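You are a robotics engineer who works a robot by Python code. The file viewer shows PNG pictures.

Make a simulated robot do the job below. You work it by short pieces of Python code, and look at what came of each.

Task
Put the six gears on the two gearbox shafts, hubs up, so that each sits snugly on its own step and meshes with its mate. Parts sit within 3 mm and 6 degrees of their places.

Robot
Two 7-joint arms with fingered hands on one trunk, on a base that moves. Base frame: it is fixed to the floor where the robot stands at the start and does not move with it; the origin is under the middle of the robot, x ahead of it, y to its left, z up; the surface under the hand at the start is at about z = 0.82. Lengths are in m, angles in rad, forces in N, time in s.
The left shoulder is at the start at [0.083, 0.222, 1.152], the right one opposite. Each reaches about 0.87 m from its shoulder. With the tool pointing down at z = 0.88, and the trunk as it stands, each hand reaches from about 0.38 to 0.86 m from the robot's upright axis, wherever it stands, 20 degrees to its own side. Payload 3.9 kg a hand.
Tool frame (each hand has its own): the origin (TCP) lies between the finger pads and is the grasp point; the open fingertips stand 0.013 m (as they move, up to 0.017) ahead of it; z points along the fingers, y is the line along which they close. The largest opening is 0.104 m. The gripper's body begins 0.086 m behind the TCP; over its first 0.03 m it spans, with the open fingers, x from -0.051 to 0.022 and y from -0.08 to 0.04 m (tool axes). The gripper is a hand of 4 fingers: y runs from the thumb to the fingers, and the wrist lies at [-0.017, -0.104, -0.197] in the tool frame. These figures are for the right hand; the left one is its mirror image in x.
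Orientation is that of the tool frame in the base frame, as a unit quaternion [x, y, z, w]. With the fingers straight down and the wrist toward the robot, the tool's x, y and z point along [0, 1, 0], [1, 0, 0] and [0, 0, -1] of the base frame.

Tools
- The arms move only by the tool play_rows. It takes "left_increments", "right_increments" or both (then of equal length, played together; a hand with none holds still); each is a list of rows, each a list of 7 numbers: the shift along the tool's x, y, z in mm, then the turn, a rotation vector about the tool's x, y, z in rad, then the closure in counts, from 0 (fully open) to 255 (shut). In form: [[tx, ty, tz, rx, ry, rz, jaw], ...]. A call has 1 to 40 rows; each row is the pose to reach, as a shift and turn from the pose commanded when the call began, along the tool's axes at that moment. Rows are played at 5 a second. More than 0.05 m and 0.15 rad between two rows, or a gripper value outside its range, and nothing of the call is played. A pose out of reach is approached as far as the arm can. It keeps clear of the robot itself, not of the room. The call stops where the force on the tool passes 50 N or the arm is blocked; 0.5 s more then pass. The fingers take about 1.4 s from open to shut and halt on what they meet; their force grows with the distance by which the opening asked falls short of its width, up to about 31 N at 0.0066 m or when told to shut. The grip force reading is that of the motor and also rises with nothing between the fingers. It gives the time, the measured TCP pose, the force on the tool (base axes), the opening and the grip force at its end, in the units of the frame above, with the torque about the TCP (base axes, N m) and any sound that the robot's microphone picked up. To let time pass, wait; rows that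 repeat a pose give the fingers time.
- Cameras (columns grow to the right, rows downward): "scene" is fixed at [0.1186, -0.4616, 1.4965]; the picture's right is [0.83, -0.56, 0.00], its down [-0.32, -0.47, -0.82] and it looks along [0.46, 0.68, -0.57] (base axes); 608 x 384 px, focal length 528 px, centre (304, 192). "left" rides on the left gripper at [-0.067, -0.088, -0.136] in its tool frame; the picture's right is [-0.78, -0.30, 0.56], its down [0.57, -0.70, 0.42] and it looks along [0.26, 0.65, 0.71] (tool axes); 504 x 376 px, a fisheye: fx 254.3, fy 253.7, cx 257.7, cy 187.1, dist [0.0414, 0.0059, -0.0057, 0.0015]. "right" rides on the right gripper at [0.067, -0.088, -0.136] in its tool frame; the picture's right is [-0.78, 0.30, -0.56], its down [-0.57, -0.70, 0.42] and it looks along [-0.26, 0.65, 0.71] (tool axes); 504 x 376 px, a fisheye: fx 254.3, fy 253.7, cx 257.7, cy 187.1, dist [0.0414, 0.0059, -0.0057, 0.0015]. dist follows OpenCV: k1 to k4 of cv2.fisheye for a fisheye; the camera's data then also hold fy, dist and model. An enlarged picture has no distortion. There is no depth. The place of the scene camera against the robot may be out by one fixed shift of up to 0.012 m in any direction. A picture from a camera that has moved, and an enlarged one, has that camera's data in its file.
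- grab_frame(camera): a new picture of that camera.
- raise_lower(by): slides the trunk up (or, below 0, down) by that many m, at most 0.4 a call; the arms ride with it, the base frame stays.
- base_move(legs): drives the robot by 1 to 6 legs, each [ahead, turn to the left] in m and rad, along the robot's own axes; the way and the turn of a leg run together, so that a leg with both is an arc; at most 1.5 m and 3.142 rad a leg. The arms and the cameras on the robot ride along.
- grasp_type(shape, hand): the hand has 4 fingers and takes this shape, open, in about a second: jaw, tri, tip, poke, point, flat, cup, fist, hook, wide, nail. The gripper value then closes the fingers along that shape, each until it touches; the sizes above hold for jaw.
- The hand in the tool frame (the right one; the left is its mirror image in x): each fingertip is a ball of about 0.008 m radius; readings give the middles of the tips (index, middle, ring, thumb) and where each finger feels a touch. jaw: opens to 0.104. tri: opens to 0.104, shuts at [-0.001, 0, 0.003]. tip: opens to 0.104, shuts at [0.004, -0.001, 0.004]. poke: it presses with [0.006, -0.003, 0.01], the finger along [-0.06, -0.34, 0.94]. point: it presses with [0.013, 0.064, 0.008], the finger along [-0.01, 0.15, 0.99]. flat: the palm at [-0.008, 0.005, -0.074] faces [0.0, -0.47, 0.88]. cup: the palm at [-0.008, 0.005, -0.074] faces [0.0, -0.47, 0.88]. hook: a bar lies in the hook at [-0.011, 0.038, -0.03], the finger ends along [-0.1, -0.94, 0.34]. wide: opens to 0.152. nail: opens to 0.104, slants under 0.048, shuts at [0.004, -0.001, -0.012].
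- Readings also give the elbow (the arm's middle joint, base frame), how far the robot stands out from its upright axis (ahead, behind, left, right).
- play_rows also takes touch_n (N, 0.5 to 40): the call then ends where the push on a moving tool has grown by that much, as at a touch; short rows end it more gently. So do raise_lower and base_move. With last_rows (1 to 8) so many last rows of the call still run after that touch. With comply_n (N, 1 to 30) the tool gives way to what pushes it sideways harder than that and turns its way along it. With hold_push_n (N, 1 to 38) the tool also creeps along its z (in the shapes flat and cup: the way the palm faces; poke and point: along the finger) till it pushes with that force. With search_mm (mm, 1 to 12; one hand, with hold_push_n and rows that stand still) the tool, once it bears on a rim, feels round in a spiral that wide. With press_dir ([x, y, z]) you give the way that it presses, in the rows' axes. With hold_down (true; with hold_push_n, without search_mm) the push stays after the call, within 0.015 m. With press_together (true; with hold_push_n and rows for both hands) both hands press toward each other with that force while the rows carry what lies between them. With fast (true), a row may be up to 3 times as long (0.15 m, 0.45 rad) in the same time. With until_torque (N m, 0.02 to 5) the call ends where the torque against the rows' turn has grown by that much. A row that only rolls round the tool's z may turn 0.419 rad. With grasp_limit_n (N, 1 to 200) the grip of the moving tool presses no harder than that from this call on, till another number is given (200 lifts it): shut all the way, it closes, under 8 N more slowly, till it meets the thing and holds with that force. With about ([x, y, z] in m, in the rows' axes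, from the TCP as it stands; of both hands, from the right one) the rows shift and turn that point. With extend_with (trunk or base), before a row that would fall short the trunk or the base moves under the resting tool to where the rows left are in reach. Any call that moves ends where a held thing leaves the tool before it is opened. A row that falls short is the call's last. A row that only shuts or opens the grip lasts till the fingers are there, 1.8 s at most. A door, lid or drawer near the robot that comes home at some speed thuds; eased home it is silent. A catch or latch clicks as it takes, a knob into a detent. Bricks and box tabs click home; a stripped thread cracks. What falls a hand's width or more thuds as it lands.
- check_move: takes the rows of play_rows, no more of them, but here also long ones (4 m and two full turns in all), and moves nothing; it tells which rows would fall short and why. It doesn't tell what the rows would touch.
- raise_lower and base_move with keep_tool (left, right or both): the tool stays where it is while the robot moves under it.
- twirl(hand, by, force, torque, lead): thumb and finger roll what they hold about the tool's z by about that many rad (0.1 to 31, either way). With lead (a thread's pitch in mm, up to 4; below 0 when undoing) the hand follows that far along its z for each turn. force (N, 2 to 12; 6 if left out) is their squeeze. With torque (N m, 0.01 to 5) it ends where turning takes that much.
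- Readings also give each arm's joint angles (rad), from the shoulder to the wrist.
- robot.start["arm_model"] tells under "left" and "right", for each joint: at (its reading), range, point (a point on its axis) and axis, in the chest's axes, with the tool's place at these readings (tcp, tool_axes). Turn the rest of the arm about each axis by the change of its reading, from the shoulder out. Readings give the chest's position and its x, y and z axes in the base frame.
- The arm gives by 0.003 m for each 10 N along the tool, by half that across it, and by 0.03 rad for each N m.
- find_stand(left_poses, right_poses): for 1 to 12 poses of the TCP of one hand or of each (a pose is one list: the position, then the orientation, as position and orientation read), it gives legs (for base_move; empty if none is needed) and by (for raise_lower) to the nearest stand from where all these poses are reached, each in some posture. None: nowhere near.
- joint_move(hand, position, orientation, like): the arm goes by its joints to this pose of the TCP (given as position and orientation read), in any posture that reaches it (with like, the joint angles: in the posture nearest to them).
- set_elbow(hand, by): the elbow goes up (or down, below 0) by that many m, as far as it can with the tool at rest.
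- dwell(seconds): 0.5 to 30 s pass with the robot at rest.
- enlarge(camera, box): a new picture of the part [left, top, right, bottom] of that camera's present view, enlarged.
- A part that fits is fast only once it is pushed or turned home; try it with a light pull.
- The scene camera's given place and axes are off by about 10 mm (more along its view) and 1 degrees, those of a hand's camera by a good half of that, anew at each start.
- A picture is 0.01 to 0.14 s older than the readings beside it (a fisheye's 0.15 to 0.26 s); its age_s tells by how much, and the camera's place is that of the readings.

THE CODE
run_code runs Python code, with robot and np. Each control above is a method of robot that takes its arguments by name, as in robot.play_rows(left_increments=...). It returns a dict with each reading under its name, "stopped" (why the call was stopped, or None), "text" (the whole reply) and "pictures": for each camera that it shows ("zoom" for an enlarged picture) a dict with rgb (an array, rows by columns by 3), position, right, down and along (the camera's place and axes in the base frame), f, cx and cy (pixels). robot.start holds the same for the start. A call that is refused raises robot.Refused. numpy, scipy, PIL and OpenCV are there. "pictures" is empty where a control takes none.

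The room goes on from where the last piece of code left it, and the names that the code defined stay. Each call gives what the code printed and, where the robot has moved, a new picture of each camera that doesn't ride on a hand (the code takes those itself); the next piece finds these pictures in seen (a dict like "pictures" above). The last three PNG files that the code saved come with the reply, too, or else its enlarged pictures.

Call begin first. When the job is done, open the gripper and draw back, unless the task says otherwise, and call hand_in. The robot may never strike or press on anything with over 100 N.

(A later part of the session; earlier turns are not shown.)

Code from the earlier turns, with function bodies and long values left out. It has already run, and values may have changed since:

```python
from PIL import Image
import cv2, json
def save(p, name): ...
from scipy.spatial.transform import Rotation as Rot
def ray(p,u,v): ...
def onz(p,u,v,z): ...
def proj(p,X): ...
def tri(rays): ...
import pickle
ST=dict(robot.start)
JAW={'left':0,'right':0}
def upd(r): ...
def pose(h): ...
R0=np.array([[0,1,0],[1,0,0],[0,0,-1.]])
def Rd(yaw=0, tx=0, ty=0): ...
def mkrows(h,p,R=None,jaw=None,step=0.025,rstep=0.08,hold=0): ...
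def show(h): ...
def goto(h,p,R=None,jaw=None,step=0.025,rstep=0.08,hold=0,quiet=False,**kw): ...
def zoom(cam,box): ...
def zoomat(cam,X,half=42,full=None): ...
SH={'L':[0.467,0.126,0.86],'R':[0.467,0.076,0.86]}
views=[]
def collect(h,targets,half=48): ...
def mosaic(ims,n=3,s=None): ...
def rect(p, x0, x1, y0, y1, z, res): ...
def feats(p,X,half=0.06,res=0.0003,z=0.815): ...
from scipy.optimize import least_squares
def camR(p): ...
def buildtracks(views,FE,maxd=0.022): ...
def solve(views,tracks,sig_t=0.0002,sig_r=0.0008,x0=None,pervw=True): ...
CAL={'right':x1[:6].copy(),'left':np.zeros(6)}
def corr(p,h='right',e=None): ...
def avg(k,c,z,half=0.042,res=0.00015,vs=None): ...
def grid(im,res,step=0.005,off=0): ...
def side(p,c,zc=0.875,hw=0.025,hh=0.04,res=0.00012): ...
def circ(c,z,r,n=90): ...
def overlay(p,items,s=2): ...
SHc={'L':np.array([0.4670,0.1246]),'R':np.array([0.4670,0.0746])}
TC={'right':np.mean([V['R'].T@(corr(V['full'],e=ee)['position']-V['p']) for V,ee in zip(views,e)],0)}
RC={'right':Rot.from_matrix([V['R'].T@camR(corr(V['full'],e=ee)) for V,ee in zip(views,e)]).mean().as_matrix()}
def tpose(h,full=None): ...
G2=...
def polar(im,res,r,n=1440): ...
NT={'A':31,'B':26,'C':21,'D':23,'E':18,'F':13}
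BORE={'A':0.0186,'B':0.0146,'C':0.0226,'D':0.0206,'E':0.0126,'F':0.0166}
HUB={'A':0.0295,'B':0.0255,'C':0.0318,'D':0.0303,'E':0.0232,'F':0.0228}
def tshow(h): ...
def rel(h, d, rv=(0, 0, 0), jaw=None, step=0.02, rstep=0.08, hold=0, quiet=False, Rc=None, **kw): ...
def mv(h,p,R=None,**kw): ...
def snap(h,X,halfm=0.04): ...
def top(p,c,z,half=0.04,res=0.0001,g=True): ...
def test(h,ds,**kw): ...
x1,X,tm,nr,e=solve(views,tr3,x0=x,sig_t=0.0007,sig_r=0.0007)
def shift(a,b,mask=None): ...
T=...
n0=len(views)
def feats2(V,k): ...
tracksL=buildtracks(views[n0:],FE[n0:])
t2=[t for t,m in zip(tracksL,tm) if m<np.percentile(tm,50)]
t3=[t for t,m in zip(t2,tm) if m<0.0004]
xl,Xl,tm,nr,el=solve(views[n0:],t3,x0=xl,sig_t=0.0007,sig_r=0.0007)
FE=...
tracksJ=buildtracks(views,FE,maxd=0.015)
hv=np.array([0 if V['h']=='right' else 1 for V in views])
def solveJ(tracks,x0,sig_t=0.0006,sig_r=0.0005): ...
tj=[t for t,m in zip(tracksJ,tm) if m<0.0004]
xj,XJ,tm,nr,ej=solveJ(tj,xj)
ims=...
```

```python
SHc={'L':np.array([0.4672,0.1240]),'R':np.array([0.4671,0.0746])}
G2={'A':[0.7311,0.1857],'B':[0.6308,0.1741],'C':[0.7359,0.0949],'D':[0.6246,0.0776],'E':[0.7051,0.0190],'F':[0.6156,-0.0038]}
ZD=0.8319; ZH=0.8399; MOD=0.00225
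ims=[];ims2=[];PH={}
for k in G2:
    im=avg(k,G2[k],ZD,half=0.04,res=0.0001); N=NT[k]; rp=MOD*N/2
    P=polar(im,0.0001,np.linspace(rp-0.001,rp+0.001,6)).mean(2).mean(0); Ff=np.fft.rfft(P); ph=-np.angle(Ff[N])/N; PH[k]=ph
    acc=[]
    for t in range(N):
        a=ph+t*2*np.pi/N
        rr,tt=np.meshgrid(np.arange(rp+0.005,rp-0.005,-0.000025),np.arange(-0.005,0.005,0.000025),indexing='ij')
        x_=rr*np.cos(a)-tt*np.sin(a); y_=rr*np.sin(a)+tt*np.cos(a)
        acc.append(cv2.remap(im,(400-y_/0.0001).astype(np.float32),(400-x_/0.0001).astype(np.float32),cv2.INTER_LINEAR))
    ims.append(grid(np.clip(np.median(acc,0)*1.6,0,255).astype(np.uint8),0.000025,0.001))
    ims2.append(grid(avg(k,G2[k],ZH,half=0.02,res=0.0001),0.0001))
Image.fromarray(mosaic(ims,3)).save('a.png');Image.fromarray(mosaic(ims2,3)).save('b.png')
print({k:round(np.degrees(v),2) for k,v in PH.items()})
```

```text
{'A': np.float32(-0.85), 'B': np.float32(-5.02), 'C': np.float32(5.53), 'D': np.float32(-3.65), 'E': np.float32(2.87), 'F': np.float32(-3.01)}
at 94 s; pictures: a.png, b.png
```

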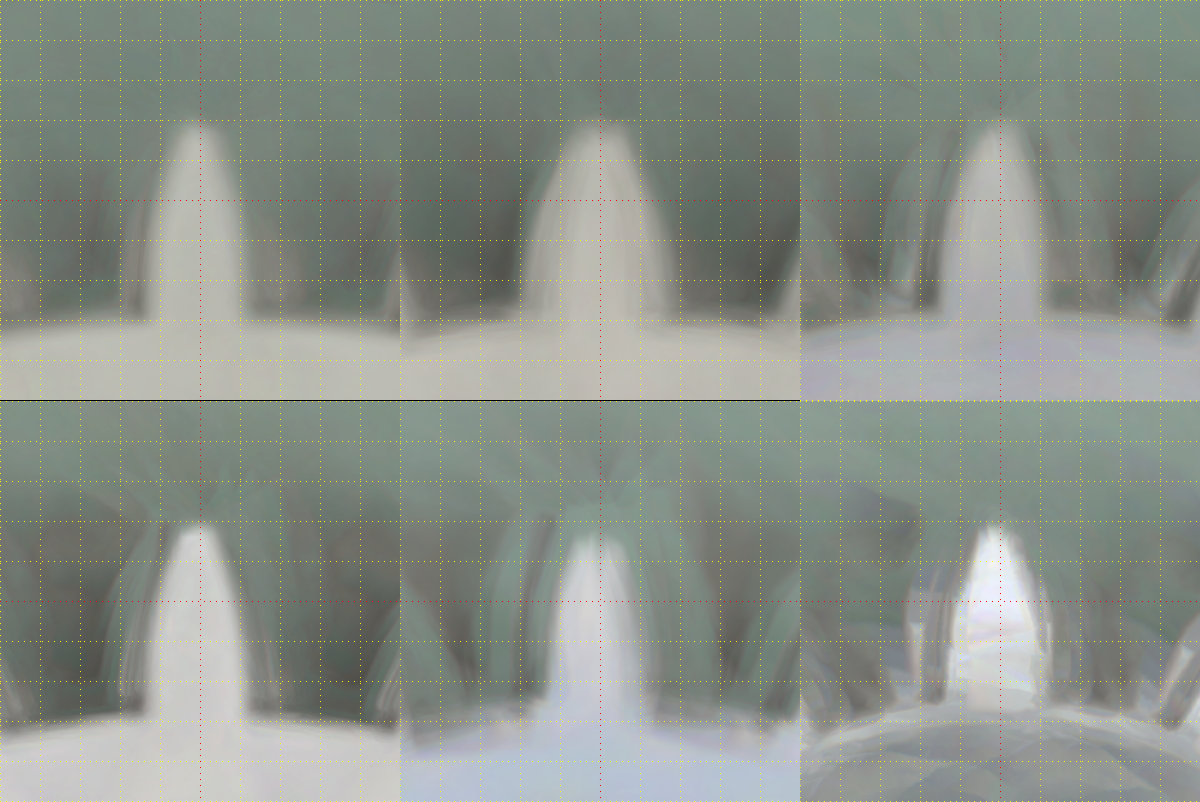

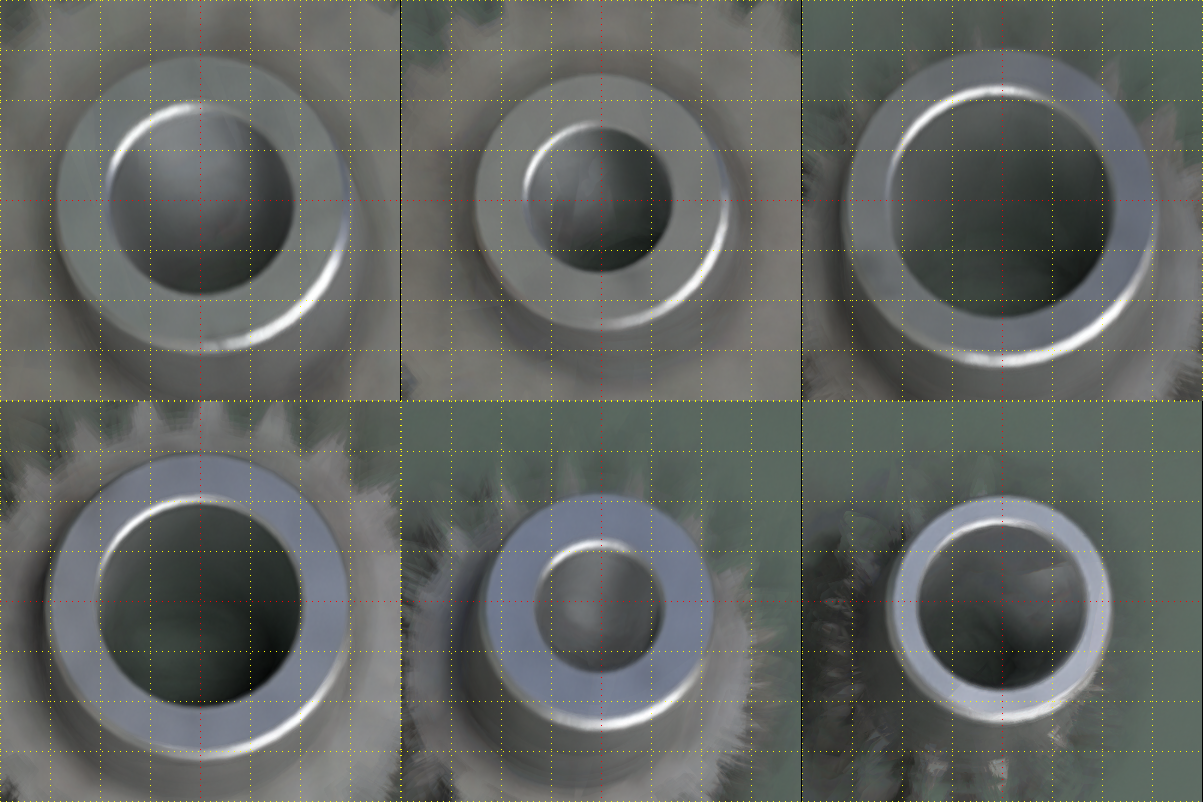

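```python
from scipy.ndimage import map_coordinates, gaussian_filter
def gmodel(k):
    N=NT[k];rp=MOD*N/2; P=[];Nn=[];kind=[]
    for t in range(N):
        a=t*2*np.pi/N; er=np.array([np.cos(a),np.sin(a),0]); et=np.array([-np.sin(a),np.cos(a),0])
        for dr,hw,sl in [(-0.0019,0.00125,0),(-0.0009,0.0012,0.1),(0.0001,0.00102,0.25),(0.0011,0.0007,0.4)]:
            for s in(-1,1):
                P.append(er*(rp+dr)+s*hw*et); n=s*et+sl*er; Nn.append(n/np.linalg.norm(n)); kind.append(0)
        P.append(er*(rp+0.00195));Nn.append(er);kind.append(1)
        for f in(-0.12,0.12):
            b=a+(0.5+f)*2*np.pi/N; eb=np.array([np.cos(b),np.sin(b),0]); P.append(eb*(rp-0.00285));Nn.append(eb);kind.append(2)
    for b in np.linspace(0,2*np.pi,60,endpoint=False):
        eb=np.array([np.cos(b),np.sin(b),0])
        P.append(eb*(BORE[k]/2)+[0,0,0.0077]);Nn.append(-eb);kind.append(3)
    return np.array(P),np.array(Nn),np.array(kind)
def gray(p): return gaussian_filter(np.log(p['rgb'].astype(float).mean(2)+15),0.7)
def visible(k,P,kind,t,R,p):
    cam=R.T@(p['position']-t); s=(0.008-P[:,2])/(cam[2]-P[:,2]); ok=np.ones(len(P),bool)
    for f in(0.0,0.5,1.0):
        Q=P+(cam-P)*(s*f)[:,None]; ok&=np.linalg.norm(Q[:,:2],axis=1)>HUB[k]/2+0.0006
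    return ok|(kind==3)
def gfit(k,ps,t,R,dof=(0,1,2,3,4,5),rng=(0.0012,0.0008,0.0005,0.0004),masks=None,verbose=True):
    if isinstance(ps,dict): ps=[ps]
    P,Nn,kind=gmodel(k); gs=[gray(p) for p in ps]; t=np.array(t,float); dof=list(dof)
    for rg in rng:
        obs=[]
        for j,(p,g) in enumerate(zip(ps,gs)):
            W=P@R.T+t; Nw=Nn@R.T; u=proj(p,W); tang=np.cross(R[:,2],Nw)
            dt=proj(p,W+1e-4*tang)-u; n2=np.stack([dt[:,1],-dt[:,0]],1); n2/=np.linalg.norm(n2,axis=1)[:,None]
            dn=proj(p,W+1e-4*Nw)-u; n2*=np.sign((n2*dn).sum(1))[:,None]
            sc=np.median(np.linalg.norm(dt,axis=1))/1e-4
            s=np.arange(-rg*sc-0.5,rg*sc+0.75,0.25)
            S_=u[:,None]+s[None,:,None]*n2[:,None]-0.5
            I=map_coordinates(g,[S_[...,1],S_[...,0]],order=1,mode='nearest'); Gd=-(I[:,4:]-I[:,:-4]); ss=s[2:-2]
            i=Gd.argmax(1); st=Gd.max(1)
            ok=(st>0.035)&(i>0)&(i<len(ss)-1)&visible(k,P,kind,t,R,p)&(u>3).all(1)&(u<np.array(g.shape[::-1])-3).all(1)
            ok&=map_coordinates(g,[u[:,1]-2*n2[:,1],u[:,0]-2*n2[:,0]],order=1,mode='nearest')>np.log(15+45)
            obs.append((p,ok,u+ss[i][:,None]*n2,n2,sc))
        def f(x):
            y=np.zeros(6);y[dof]=x; Rn=Rot.from_rotvec(y[3:]).as_matrix()@R
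            return np.concatenate([((proj(p,P[ok]@Rn.T+t+y[:3])-q[ok])*n2[ok]).sum(1)/sc*1000 for p,ok,q,n2,sc in obs])
        so=least_squares(f,np.zeros(len(dof)),loss='cauchy',f_scale=0.12,x_scale=np.array([1e-3]*3+[0.03]*3)[dof])
        y=np.zeros(6);y[dof]=so.x; R=Rot.from_rotvec(y[3:]).as_matrix()@R; t=t+y[:3]
    inl=(np.abs(so.fun)<0.2).sum()
    if verbose: print(k,'t',t,'tilt',np.degrees(R[:2,2]).round(2),'phase',round(phase(k,R),2),'inl',inl,'/',len(so.fun),'/',len(P)*len(ps))
    return t,R,inl
def phase(k,R):
    a=np.degrees(np.arctan2(R[1,0],R[0,0])); s=360/NT[k]; return (a+s/2)%s-s/2
def Rz(d): return Rot.from_euler('z',d,degrees=True).as_matrix()
def gsearch(k,p,t,R,dxy=0.003,dph=None):
    P,Nn,kind=gmodel(k); g=gray(p); best=(-1e9,)
    s=360/NT[k]; phs=np.arange(-s/2,s/2,s/14) if dph is None else dph
    vis=visible(k,P,kind,np.array(t),R,p); P=P[vis];Nn=Nn[vis]
    ds=np.arange(-dxy,dxy+1e-6,0.0004); D=np.array([[a,b,0] for a in ds for b in ds])
    for ph in phs:
        Rn=R@Rz(ph)
        a=proj(p,(((P-0.0005*Nn)@Rn.T+t)[None]+D[:,None]).reshape(-1,3))-0.5; b=proj(p,(((P+0.0005*Nn)@Rn.T+t)[None]+D[:,None]).reshape(-1,3))-0.5
        v=np.clip(map_coordinates(g,[a[:,1],a[:,0]],order=1,mode='nearest')-map_coordinates(g,[b[:,1],b[:,0]],order=1,mode='nearest'),-0.3,0.3).reshape(len(D),-1).mean(1)
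        if v.max()>best[0]: best=(v.max(),t+D[v.argmax()],Rn)
    return best[1],best[2]
def gdraw(k,p,t,R,extra=()):
    P,_,kind=gmodel(k); return overlay(p,[(P@R.T+t,(255,0,0))]+list(extra))
GP={}
for k in G2:
    t=np.array([*G2[k],ZD]); R=Rz(np.degrees(PH[k]))
    ps=[V['c'][k] for V in views if k in V['c']]
    GP[k]=gfit(k,ps,t,R)[:2]
for i in (1,2,7,8,13,14):
    p=views[i]['c']['D']; t,R=gsearch('D',p,np.array([*G2['D'],ZD])+[0.001,0.002,0],np.eye(3)); gfit('D',p,t,R)
Image.fromarray(np.hstack([gdraw('B',views[2]['c']['B'],*GP['B']),gdraw('F',views[1]['c']['F'],*GP['F'])])).save('a.png')
```

```text
A t [0.7312 0.1857 0.832 ] tilt [0.22 0.06] phase -1.08 inl 5598 / 6842 / 8822
B t [0.6311 0.1744 0.832 ] tilt [0.19 0.22] phase -5.29 inl 4608 / 5833 / 7612
C t [0.7357 0.0951 0.832 ] tilt [ 0.31 -0.01] phase 5.21 inl 3759 / 4769 / 6402
D t [0.6245 0.0777 0.8319] tilt [0.28 0.1 ] phase -4.0 inl 4527 / 5843 / 6886
E t [0.7045 0.0191 0.832 ] tilt [ 0.16 -0.12] phase 2.61 inl 3274 / 4243 / 5676
F t [ 0.6151 -0.0038  0.8321] tilt [0.03 0.01] phase -3.23 inl 1630 / 2158 / 4263
D t [0.6248 0.0776 0.8313] tilt [0.05 0.3 ] phase -3.99 inl 218 / 277 / 313
D t [0.6246 0.0775 0.8315] tilt [-0.15 -0.07] phase -3.82 inl 195 / 263 / 313
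D t [0.6245 0.0777 0.8309] tilt [-0.17 -0.41] phase -4.65 inl 179 / 251 / 313
D t [0.6246 0.0777 0.8311] tilt [0.39 0.15] phase -4.74 inl 182 / 250 / 313
D t [0.6249 0.0776 0.8309] tilt [-0.24  0.56] phase -4.22 inl 212 / 268 / 313
D t [0.6246 0.0778 0.8308] tilt [0.78 0.47] phase -2.79 inl 187 / 242 / 313
at 94 s; pictures: none, as the robot has not moved
```

```python
ZR=0.8514; BX=(0.402,0.532,0.010,0.190); RES=0.0002
acc=[]
for V in views:
    for k in('L','R','b1','b2','m1','m2'):
        if k in V['c']:
            im,m,_=rect(V['c'][k],*BX,ZR,RES); a=im.astype(np.float32); a[~m]=np.nan; acc.append(a)
import warnings; warnings.simplefilter('ignore')
REF=np.nan_to_num(np.nanmedian(acc,0)).astype(np.uint8); del acc
Image.fromarray(REF).save('a.png'); print(REF.shape)
```

```text
(650, 900, 3)
at 94 s; pictures: a.png
```

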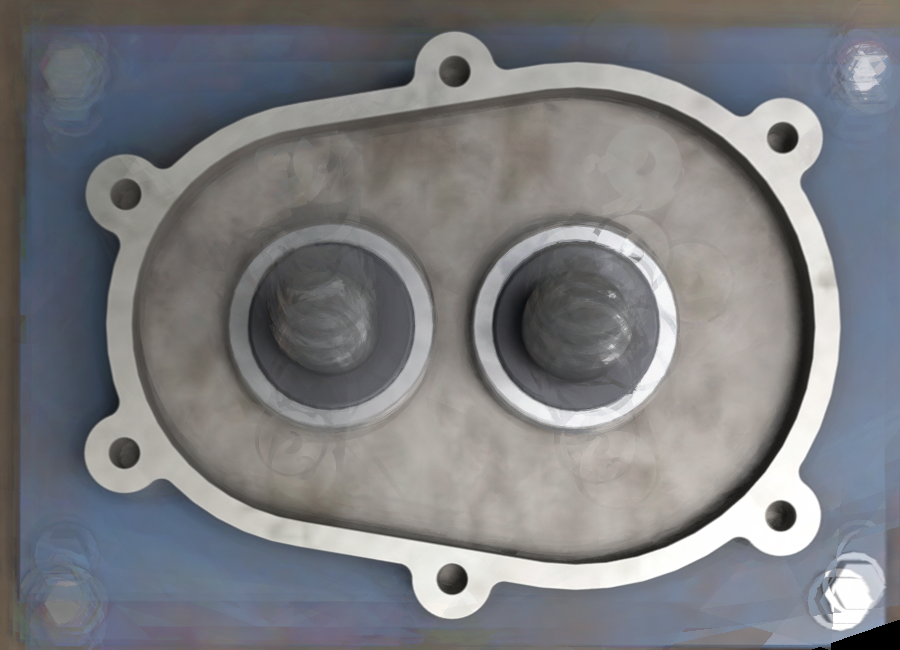

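```python
LUG=[(125,193),(124,452),(455,71),(452,579),(782,137),(781,515)]
LUGW=np.array([[BX[1]-r*RES,BX[3]-c_*RES,ZR] for c_,r in LUG])
REFg=cv2.cvtColor(REF,cv2.COLOR_RGB2GRAY).astype(np.float32)
def subpk(M):
    r,c_=np.unravel_index(M.argmax(),M.shape)
    if 0<r<M.shape[0]-1 and 0<c_<M.shape[1]-1:
        return r+0.5*(M[r-1,c_]-M[r+1,c_])/(M[r-1,c_]-2*M[r,c_]+M[r+1,c_]),c_+0.5*(M[r,c_-1]-M[r,c_+1])/(M[r,c_-1]-2*M[r,c_]+M[r,c_+1]),M.max()
    return r,c_,0
def locate(ps,verbose=True):
    # returns the correction to add to the camera position
    obs=[]; hw=36; sr=24
    for p in ps:
        for j,((c_,r),W) in enumerate(zip(LUG,LUGW)):
            h=(hw+sr)*RES
            im,m,_=rect(p,W[0]-h-RES/2,W[0]+h,W[1]-h-RES/2,W[1]+h,ZR,RES)
            if m[sr-8:-sr+8,sr-8:-sr+8].mean()<1: continue
            M=cv2.matchTemplate(cv2.cvtColor(im,cv2.COLOR_RGB2GRAY).astype(np.float32),REFg[r-hw:r+hw+1,c_-hw:c_+hw+1],cv2.TM_CCOEFF_NORMED)
            a,b,s=subpk(M)
            if s>0.8: obs.append((j,W,W+np.array([-(a-sr)*RES,-(b-sr)*RES,0]),s,p['position']))
    if not obs: print('no lugs'); return np.zeros(3)
    def f(d):
        r=[]
        for j,W,Wm,s,o in obs:
            dirv=Wm-o; X=o+d+dirv*(ZR-o[2]-d[2])/dirv[2]; r+=list((X-W)[:2]/0.0001)
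        return np.r_[r,d/0.0008]
    so=least_squares(f,np.zeros(3),loss='soft_l1',x_scale=1e-3)
    if verbose: print('locate',(so.x*1000).round(2),'lugs',[o[0] for o in obs],'res mm',(so.fun[:-3]*0.1).round(2))
    return so.x
for i in (0,4,5,10,12,16):
    V=views[i]; locate([corr(V['z'][k],V['h'],V['e']*[0,0,0,1,1,1]) for k in('L','R') if k in V['z']]); print('   BA',(V['e'][:3]*1000).round(2))
goto('left',[0.52,0.32,1.15],Rd(0))
c=GP['C'][0]
mv('right',[0.60,0.03,0.98],Rd(15),jaw=80)
mv('right',[c[0],c[1]+0.0007,0.90],Rd(15))
mv('right',[c[0],c[1]+0.0007,0.85],Rd(15),step=0.01,hold=2)
print(ST['right_joint angles'],ST['right_fingertips'])
```

```text
locate [-0.59  0.49 -0.11] lugs [0, 2] res mm [ 0.02  0.   -0.01 -0.01]
   BA [-0.6   0.5  -0.03]
locate [0.47 0.8  0.34] lugs [0, 2] res mm [-0.01 -0.01  0.01 -0.  ]
   BA [0.46 0.84 0.31]
locate [-0.12  0.79 -0.03] lugs [0, 2] res mm [ 0.01  0.   -0.01 -0.01]
   BA [-0.12  0.8  -0.  ]
locate [-0.12  0.16  0.35] lugs [0, 2, 2, 4] res mm [-0.05 -0.02  0.04 -0.06  0.    0.05  0.01  0.02]
   BA [0.07 0.16 0.19]
locate [ 0.59  0.22 -0.39] lugs [1, 4] res mm [-0.02  0.01  0.01 -0.01]
   BA [ 0.6   0.21 -0.6 ]
locate [0.45 0.95 0.02] lugs [4] res mm [-0.01 -0.01]
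   BA [ 0.92  0.68 -0.86]
left p [0.5174 0.3197 1.1508] err rot [ 0.   -0.16  0.  ] F [0.1, 0.2, 0.2] T [0.04, 0.03, 0.02] w 0.1037 gf 0.0 stop None t 95.6
right true p [0.6006 0.0298 0.9798] rot [-0.26  0.2  15.07] F [0.9, -0.8, 0.0] T [0.01, 0.06, 0.01] w 0.0728 gf 0.1 stop None t 98.5
right true p [0.7348 0.0936 0.898 ] rot [ 0.1   0.08 14.91] F [0.0, 0.3, -0.5] T [0.01, 0.01, 0.0] w 0.0728 gf 0.1 stop None t 100.9
right true p [0.7364 0.0984 0.85  ] rot [ 0.06  0.1  14.94] F [-0.1, 0.0, -0.3] T [0.01, 0.01, 0.02] w 0.0728 gf 0.0 stop None t 102.4
[1.464, 0.098, -1.33, 0.365, -1.822, 0.796, -2.759] [[0.0112, 0.0432, 0.004], [-0.011, 0.0435, 0.0036], [-0.0302, -0.0071, -0.0536], [0.0001, -0.0436, 0.0029]]
at 102 s; pictures: scene
```

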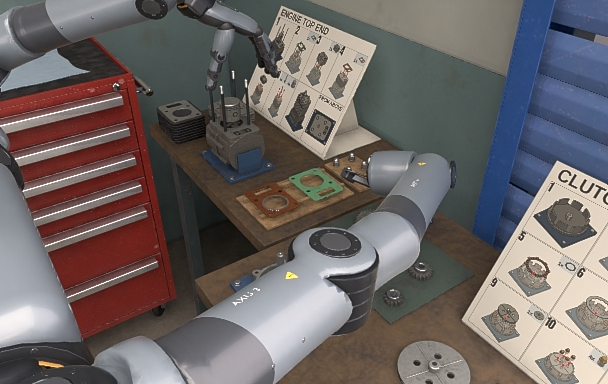

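```python
def campose(p,h):
    R=camR(p)@RC[h].T; return p['position']-R@TC[h],R
def gear_in_tool(h,k,t0,R0_,dof=(0,1,5),search=True,halfm=None,dxy=0.003):
    p=snap(h,np.array(t0)+[0,0,0.003],halfm or max(0.03,MOD*NT[k]/2+0.012)); pt,Rt=campose(p,h)
    t,R=gsearch(k,p,np.array(t0),R0_,dxy) if search else (t0,R0_)
    t,R,inl=gfit(k,p,t,R,dof=dof)
    print('  in tool mm',(Rt.T@(t-pt)*1000).round(2),'tcp',pt)
    return p,t,R,pt,Rt
def center(h,k,off=(-0.0007,0.0003),n=3,tol=0.0006):
    for i in range(n):
        p,t,R,pt,Rt=gear_in_tool(h,k,*GP[k])
        o=np.array([off[0]*(1 if h=='right' else -1),off[1],0])
        d=t-(pt+Rt@o); d[2]=0
        if np.linalg.norm(d)<tol: break
        rel(h,d,hold=2,quiet=True)
center('right','C')
mvz=lambda h,dz,**kw: rel(h,[0,0,dz],**kw)
mvz('right',-0.010,step=0.005,hold=1)
center('right','C')
r=mvz('right',-0.012,step=0.001,touch_n=2); print(r['text'])
p,t,R,pt,Rt=gear_in_tool('right','C',*GP['C']); Image.fromarray(gdraw('C',p,t,R)).save('a.png')
```

```text
C t [0.736  0.0969 0.832 ] tilt [ 0.31 -0.01] phase 5.23 inl 158 / 212 / 291
  in tool mm [-1.34 -0.71 18.01] tcp [0.7364 0.0984 0.85  ]
C t [0.7361 0.0964 0.832 ] tilt [ 0.31 -0.01] phase 5.17 inl 187 / 223 / 291
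  in tool mm [-1.09  0.23 18.6 ] tcp [0.7356 0.0973 0.8506]
right true p [0.7358 0.0978 0.8403] rot [ 0.08 -0.01 15.  ] F [0.0, -0.5, 0.3] T [-0.02, 0.0, 0.01] w 0.0728 gf 0.0 stop None t 103.9
C t [0.7341 0.0973 0.832 ] tilt [ 0.31 -0.01] phase 5.19 inl 110 / 162 / 291
  in tool mm [-0.08 -1.72  8.38] tcp [0.7358 0.0978 0.8403]
C t [0.7362 0.0965 0.832 ] tilt [ 0.31 -0.01] phase 5.27 inl 170 / 197 / 291
  in tool mm [-1.16  2.04  9.36] tcp [0.734  0.0971 0.8413]
C t [0.7361 0.0959 0.832 ] tilt [ 0.31 -0.01] phase 5.22 inl 151 / 194 / 291
  in tool mm [-1.35  0.26  8.93] tcp [0.7355 0.0971 0.8409]
right true p [0.7362 0.0963 0.8362] rot [ 0.04 -0.11 14.92] F [0.4, -0.7, 0.4] T [-0.01, -0.01, 0.01] w 0.0731 gf 0.1 stop stopped in row 8 (right hand): the force on the tool changed by as much as was asked; the commanded pose now lies on the row's line, as far along as the tool got t 108.2
clock: 108.2
left_position: [0.519, 0.3198, 1.1487]
left_orientation: [0.706, 0.708, 0.001, 0.0]
left_wrist_force: [0.1, -1.1, -0.5]
left_ft_torque: [0.01, 0.01, -0.01]
left_grip_width: 0.1037
left_grasp_force: 0.0
left_shape: jaw
left_fingertips: [[-0.0124, 0.0588, 0.0036], [0.0114, 0.0595, 0.0037], [0.0347, 0.0593, 0.0005], [-0.0004, -0.0597, 0.0007]]
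left_joint angles: [0.59, 1.684, -0.077, 2.162, 1.525, -1.415, 0.761]
left_elbow: [0.1356, 0.504, 1.2051]
right_position: [0.7348, 0.0954, 0.8361]
right_orientation: [0.61, 0.793, 0.0, 0.001]
right_wrist_force: [0.4, -0.7, 0.4]
right_ft_torque: [-0.01, -0.01, 0.01]
right_grip_width: 0.0731
right_grasp_force: 0.1
right_shape: tri
right_fingertips: [[0.0112, 0.0432, 0.004], [-0.011, 0.0435, 0.0036], [-0.0302, -0.0071, -0.0536], [0.0002, -0.0449, 0.0027]]
right_touch: [-, [-0.012, 0.0433, 0.0137], -, -]
right_joint angles: [1.445, 0.068, -1.328, 0.316, -1.82, 0.766, -2.786]
right_elbow: [0.3602, -0.1374, 1.1105]
right joints allow a turn about the tool's z of: [0.349, 0.0]
trunk travel left (down, up): [-0.599, 0.341]
robot x, y, heading: [-0.0012, -0.001, -0.002]
stands out: [0.812, 0.235, 0.573, 0.295]
chest position: [-0.0002, 0.0004, 1.1458]
chest axes: [[1.0, 0.0, 0.0], [0.0, 1.0, -0.0001], [0.0, 0.0001, 1.0]]
stopped in row 8 (right hand): the force on the tool changed by as much as was asked; the commanded pose now lies on the row's line, as far along as the tool got
C t [0.7358 0.0958 0.832 ] tilt [ 0.31 -0.01] phase 5.29 inl 158 / 191 / 291
  in tool mm [-0.44 -0.49  4.19] tcp [0.7362 0.0963 0.8362]
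at 108 s; pictures: scene, a.png
```

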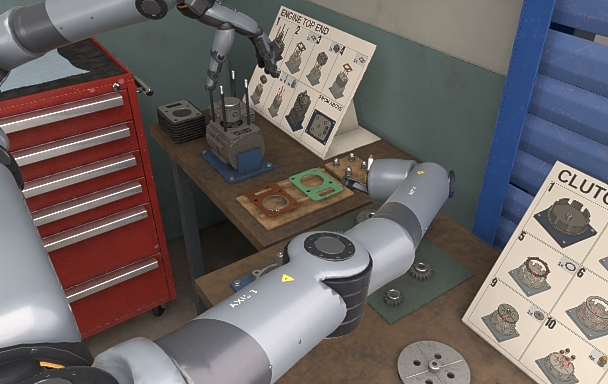

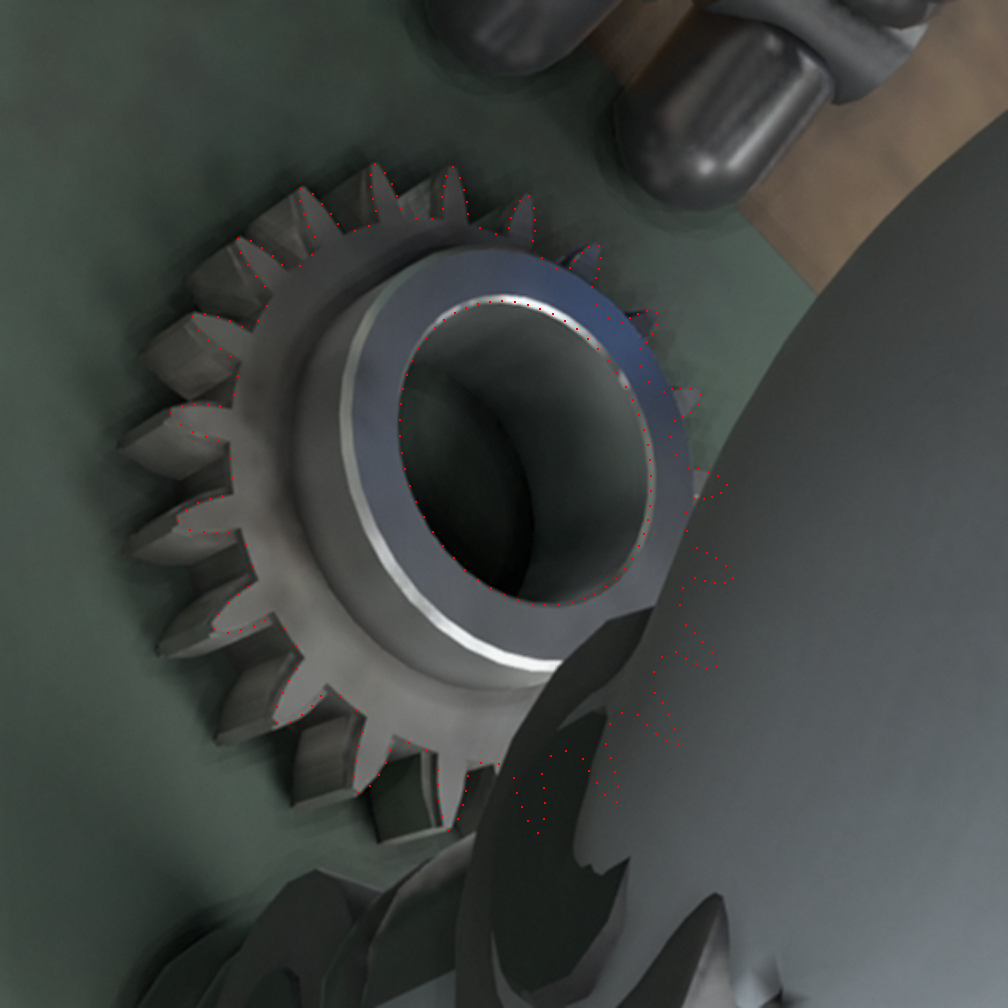

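```python
def grip(h,j,n=2,**kw):
    r=upd(robot.play_rows(**{h+'_increments':[[0,0,0,0,0,0,j]]*n},**kw)); JAW[h]=j
    print('w',ST[h+'_grip_width'],'gf',ST[h+'_grasp_force'],'tips',ST[h+'_fingertips'],'touch',r.get(h+'_touch'),'F',ST[h+'_wrist_force'],r['stopped'])
    return r
r=grip('right',105)
r=grip('right',255,n=4,grasp_limit_n=7)
p,t,R,pt,Rt=gear_in_tool('right','C',*GP['C']); gfit('C',p,t,R); Image.fromarray(gdraw('C',p,t,R)).save('a.png')
```

```text
w 0.0475 gf 0.7 tips [[0.0095, 0.0308, 0.0037], [-0.0112, 0.0312, 0.0041], [-0.0304, -0.0071, -0.0592], [-0.0005, -0.032, 0.002]] touch [[0.0093, 0.0236, 0.0059], [-0.0112, 0.0275, 0.0097], None, None] F [0.8, 0.5, 0.6] None
w 0.0437 gf 6.9 tips [[0.0088, 0.0298, 0.003], [-0.0107, 0.0312, 0.0043], [-0.0302, -0.0063, -0.0621], [-0.0004, -0.0308, 0.0034]] touch [[0.0089, 0.0239, 0.004], [-0.0123, 0.025, 0.0041], None, [0.0, -0.0235, 0.004]] F [0.3, 0.0, 2.2] None
C t [0.7369 0.0946 0.832 ] tilt [ 0.31 -0.  ] phase -7.73 inl 118 / 141 / 291
  in tool mm [-2.23  0.95  4.26] tcp [0.7354 0.0965 0.8362]
C t [0.7376 0.0944 0.8308] tilt [ 0.1  -0.36] phase -7.66 inl 135 / 146 / 291
at 111 s; pictures: scene, a.png
```

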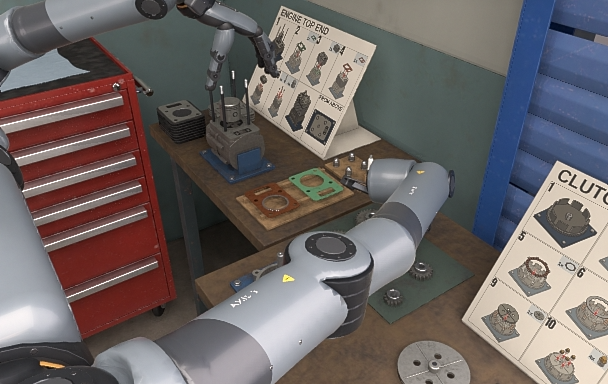

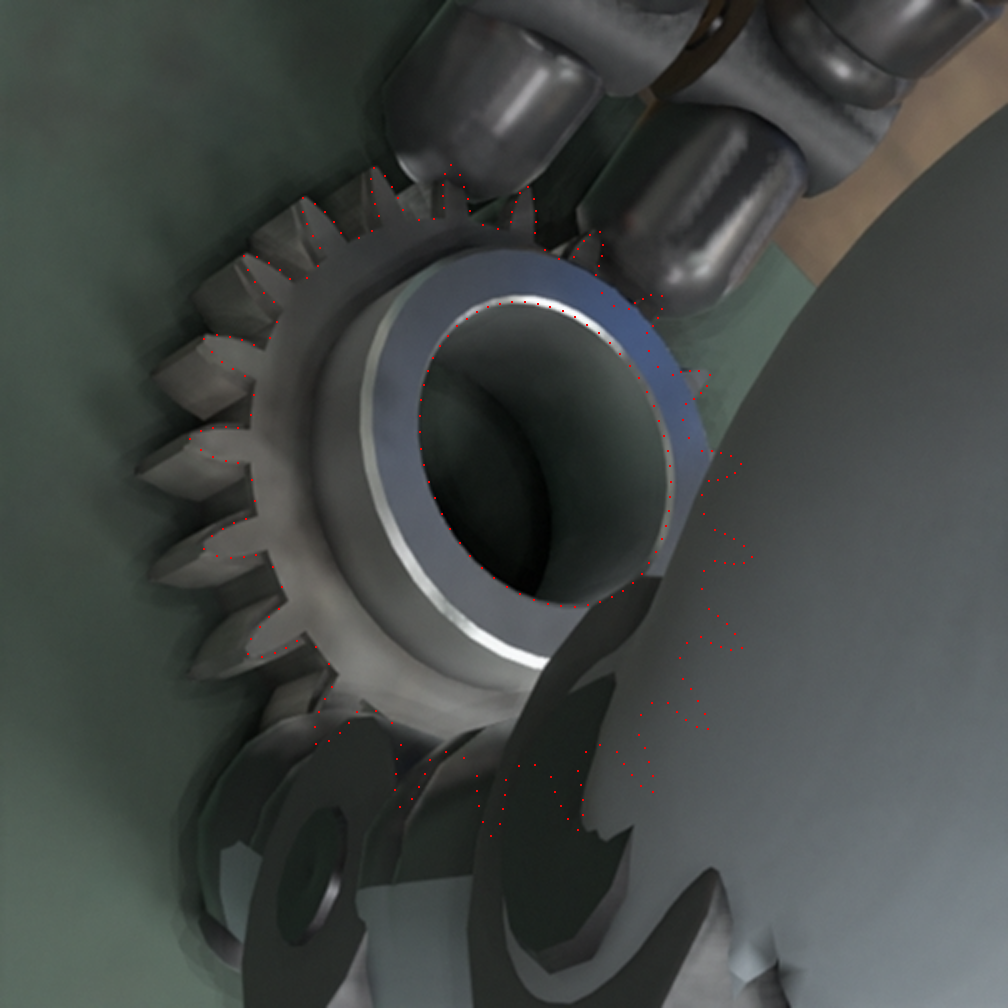

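```python
tC,RC_=t,R
r=mvz('right',0.006,step=0.002,hold=2); print(ST['right_fingertips'],r.get('right_touch'))
pt,Rt=tpose('right')
p,t,R,pt,Rt=gear_in_tool('right','C',tC+[0,0,0.005],RC_,dof=(0,1,2,3,4,5)); Image.fromarray(gdraw('C',p,t,R)).save('a.png')
```

```text
right true p [0.7357 0.0965 0.8431] rot [ 0.09 -0.04 14.88] F [0.5, 0.6, 1.2] T [-0.01, 0.05, -0.01] w 0.0369 gf 7.0 stop None t 112.3
[[0.0092, 0.0267, 0.0042], [-0.0107, 0.0279, 0.0044], [-0.03, -0.0035, -0.0641], [-0.0004, -0.0254, 0.0023]] [[0.0085, 0.0208, 0.0044], [-0.0117, 0.0224, 0.0054], None, [-0.002, -0.0218, 0.0071]]
C t [0.7352 0.0938 0.8346] tilt [-5.16 -2.96] phase -8.44 inl 143 / 157 / 291
  in tool mm [-2.42 -1.16  8.5 ] tcp [0.7357 0.0965 0.8431]
at 112 s; pictures: scene, a.png
```

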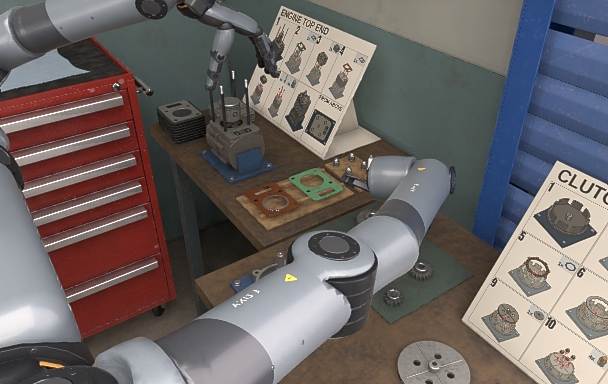

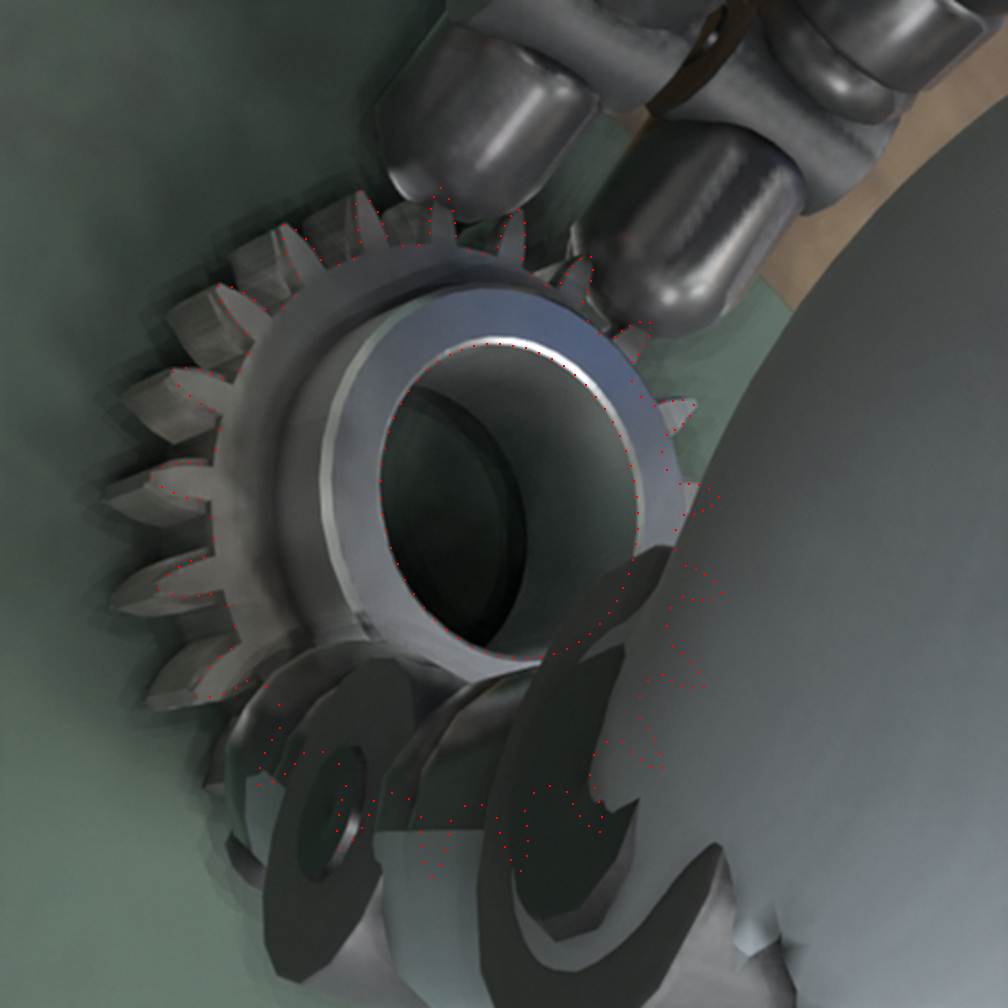

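```python
mvz('right',-0.003,step=0.001,touch_n=3)
grip('right',70,n=3)
mvz('right',0.02,step=0.005,hold=2)
p,t,R,pt,Rt=gear_in_tool('right','C',GP['C'][0],Rz(-8),dof=(0,1,5),dxy=0.005); GP['C']=(t,R)
mv('right',[0.70,0.06,0.93],Rd(15))
mv('right',[0.60,-0.05,1.12],Rd(0))
goto('left',[0.56,0.22,1.0],Rd(0))
f=robot.grab_frame(camera='left')['pictures']['left']; save(f,'a.png')
print(proj(corr(f,'left'),[0.6,-0.05,1.12]))
```

```text
right true p [0.7346 0.0971 0.842 ] rot [ 0.05  0.09 15.01] F [1.7, -0.5, 3.7] T [-0.02, 0.11, -0.03] w 0.036 gf 7.2 stop None t 113.3
w 0.0751 gf 0.1 tips [[0.0109, 0.0454, 0.0038], [-0.0119, 0.0458, 0.0044], [-0.0301, -0.0074, -0.0536], [0.0003, -0.0462, 0.0032]] touch None F [0.7, -0.2, -0.6] None
right true p [0.736  0.0968 0.8591] rot [ 0.11 -0.01 14.98] F [0.4, -1.0, -0.5] T [0.03, 0.0, 0.02] w 0.075 gf 0.1 stop None t 116.4
C t [0.7349 0.094  0.832 ] tilt [0. 0.] phase -7.81 inl 179 / 232 / 291
  in tool mm [-2.41 -1.77 27.15] tcp [0.736  0.0968 0.8591]
right true p [0.7003 0.0605 0.9286] rot [ 0.12 -0.13 14.98] F [0.3, 0.6, 0.0] T [-0.01, 0.01, -0.01] w 0.075 gf 0.0 stop None t 117.9
right true p [ 0.5981 -0.0499  1.1211] rot [-0.25 -0.11 -0.09] F [0.3, -0.2, -0.2] T [0.0, -0.01, 0.01] w 0.075 gf 0.1 stop None t 120.9
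left p [0.5609 0.2201 1.0016] err rot [ 0.08 -0.08  0.16] F [0.8, 1.0, 0.2] T [-0.01, 0.02, -0.06] w 0.1037 gf 0.0 stop None t 123.1
[[ 461.7497 -121.0238]]
at 123 s; pictures: scene, a.png
```

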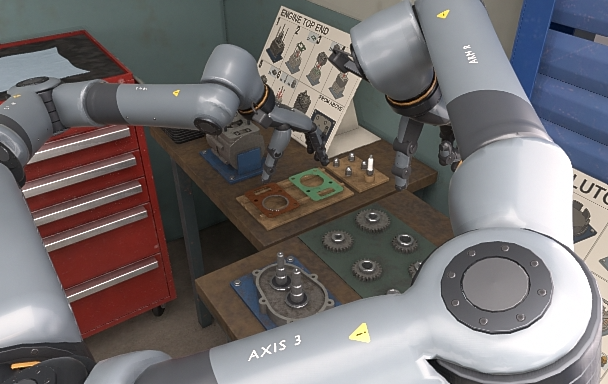

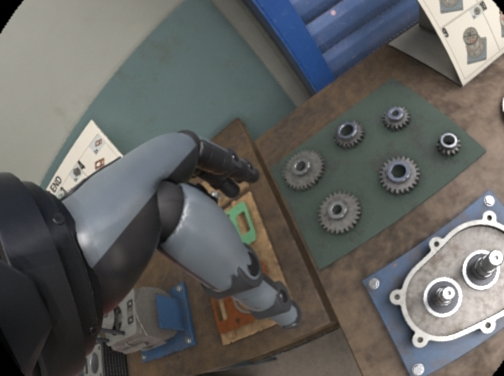

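```python
Rr=Rz(25)@Rot.from_euler('x',30,degrees=True).as_matrix()@R0
print(robot.check_move(left_increments=mkrows('left',[0.65,0.19,0.99],Rd(-40)))['text'][:150])
goto('left',[0.65,0.19,0.99],Rd(-40))
print(robot.check_move(right_increments=mkrows('right',[0.61,0.0,0.97],Rr))['text'][:150])
goto('right',[0.61,0.0,0.97],Rr)
def sideview(h='right',cam='left',half=0.06,res=0.00016):
    pt,Rt=tpose(h); p=snap(cam,pt-Rt[:,2]*0.025,0.065)
    a=np.arange(-half,half,res); b=np.arange(-0.08,0.025,res); A,B=np.meshgrid(a,b)
    P=pt+A.ravel()[:,None]*Rt[:,1]+B.ravel()[:,None]*Rt[:,2]
    uv=proj(p,P).reshape(*A.shape,2).astype(np.float32)
    im=cv2.remap(p['rgb'],uv[...,0]-0.5,uv[...,1]-0.5,cv2.INTER_CUBIC)
    im=(255*(im/255.)**0.6).astype(np.uint8)
    for k in range(-8,9):
        c_=int((half+k*0.01)/res); r=int((0.08+k*0.01)/res)
        if 0<=c_<im.shape[1]: im[::6,c_]=(255,255,0) if k else (255,0,0)
        if 0<=r<im.shape[0]: im[r,::6]=(255,255,0) if k else (255,0,0)
    print('cam in tool',Rt.T@(p['position']-pt))
    return im
ims=[]
for j in(110,170):
    grip('right',j); ims.append(sideview())
Image.fromarray(mosaic(ims,2)).save('a.png')
save(robot.grab_frame(camera='left')['pictures']['left'],'b.png')
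```

```text
every row is in reach
left fingertips at the last pose, as now bent (base frame): [[0.687, 0.143, 0.986], [0.702, 0.159, 0.985], [0.718, 0.178, 0.989]
left p [0.6484 0.1903 0.9899] err rot [  0.08   0.08 -40.35] F [0.6, -0.3, 0.2] T [0.04, -0.02, 0.0] w 0.1037 gf 0.1 stop None t 125.4
every row is in reach
right fingertips at the last pose, as now bent (base frame): [[0.645, 0.031, 0.972], [0.654, 0.014, 0.961], [0.626, -0.05, 1.002
right p [0.6103 0.0024 0.9702] err rot [30.16  6.53 24.45] F [-0.4, -0.1, 0.0] T [0.07, 0.0, 0.01] w 0.075 gf 0.1 stop None t 127.7
w 0.0582 gf 0.1 tips [[0.0098, 0.0368, 0.0038], [-0.0113, 0.0368, 0.0042], [-0.0301, -0.0074, -0.0536], [0.0001, -0.0381, 0.0038]] touch None F [-1.0, 0.6, -0.4] None
cam in tool [ 0.2646  0.0125 -0.0353]
w 0.0352 gf 0.1 tips [[0.0089, 0.0244, 0.0046], [-0.0111, 0.025, 0.004], [-0.0301, -0.0074, -0.0536], [-0.0002, -0.0258, 0.0026]] touch None F [0.1, -0.4, -0.9] None
cam in tool [ 0.2646  0.0125 -0.0354]
at 131 s; pictures: scene, a.png, b.png
```

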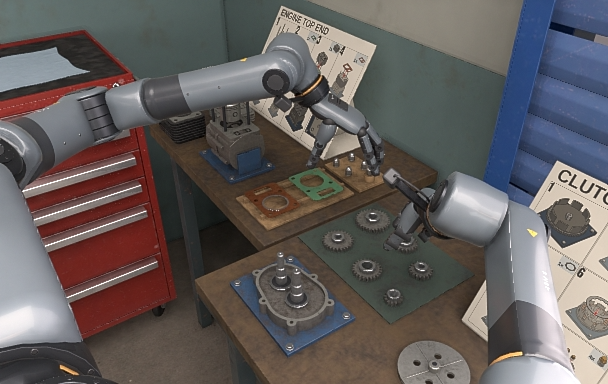

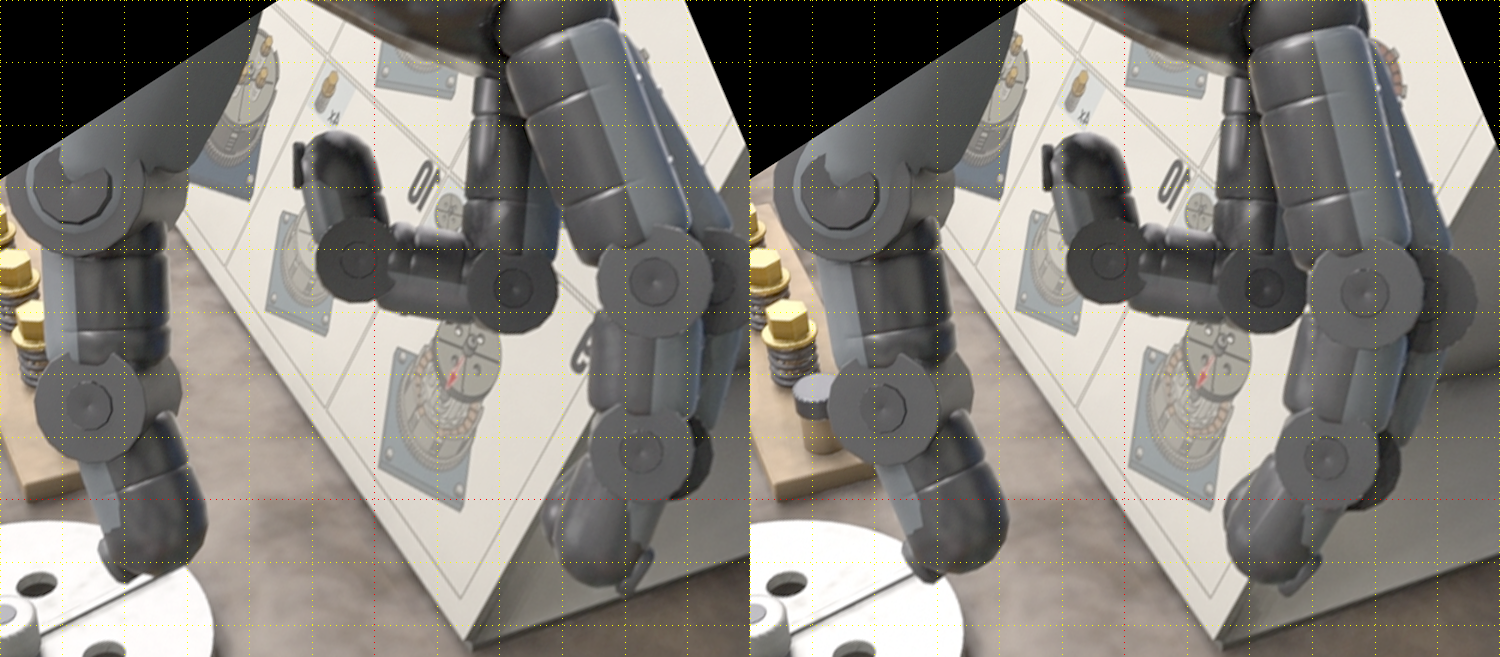

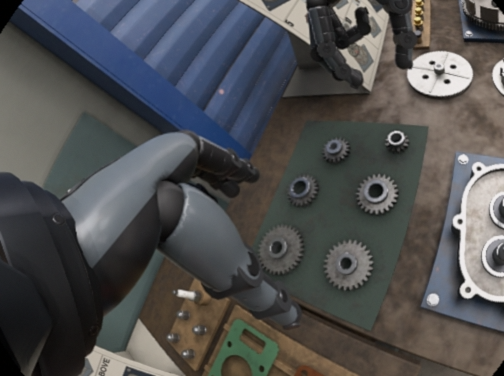

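```python
print(ST['right_elbow'])
ims=[]
upd(robot.grasp_type(shape='nail',hand='right')); JAW['right']=0
for j in(90,130,165,195):
    grip('right',j); ims.append(sideview())
Image.fromarray(mosaic(ims,2)).save('a.png')
save(robot.grab_frame(camera='right')['pictures']['right'],'b.png')
```

```text
[0.3238, -0.3907, 1.1254]
w 0.0699 gf 6.8 tips [[0.0094, 0.032, 0.0027], [-0.0118, -0.0035, -0.0518], [-0.0298, -0.0067, -0.0578], [-0.0001, -0.0342, 0.0011]] touch None F [0.3, 0.2, 0.9] None
cam in tool [ 0.2646  0.0125 -0.0354]
w 0.0528 gf 0.0 tips [[0.0096, 0.0276, -0.009], [-0.0104, -0.0032, -0.0487], [-0.0306, -0.007, -0.0569], [0.0009, -0.0292, -0.0085]] touch None F [-1.0, 0.3, 0.1] None
cam in tool [ 0.2646  0.0125 -0.0354]
w 0.0359 gf 0.1 tips [[0.0085, 0.0247, -0.0122], [-0.0108, -0.0037, -0.0457], [-0.0294, -0.0074, -0.0534], [0.0018, -0.0279, -0.0122]] touch None F [-0.5, 0.9, 0.2] None
cam in tool [ 0.2646  0.0125 -0.0354]
w 0.0245 gf 0.2 tips [[0.0088, 0.018, -0.0125], [-0.0113, -0.0027, -0.0462], [-0.0294, -0.0074, -0.0534], [0.0011, -0.0209, -0.0146]] touch None F [0.6, 0.8, 0.1] None
cam in tool [ 0.2646  0.0125 -0.0354]
at 137 s; pictures: scene, a.png, b.png
```

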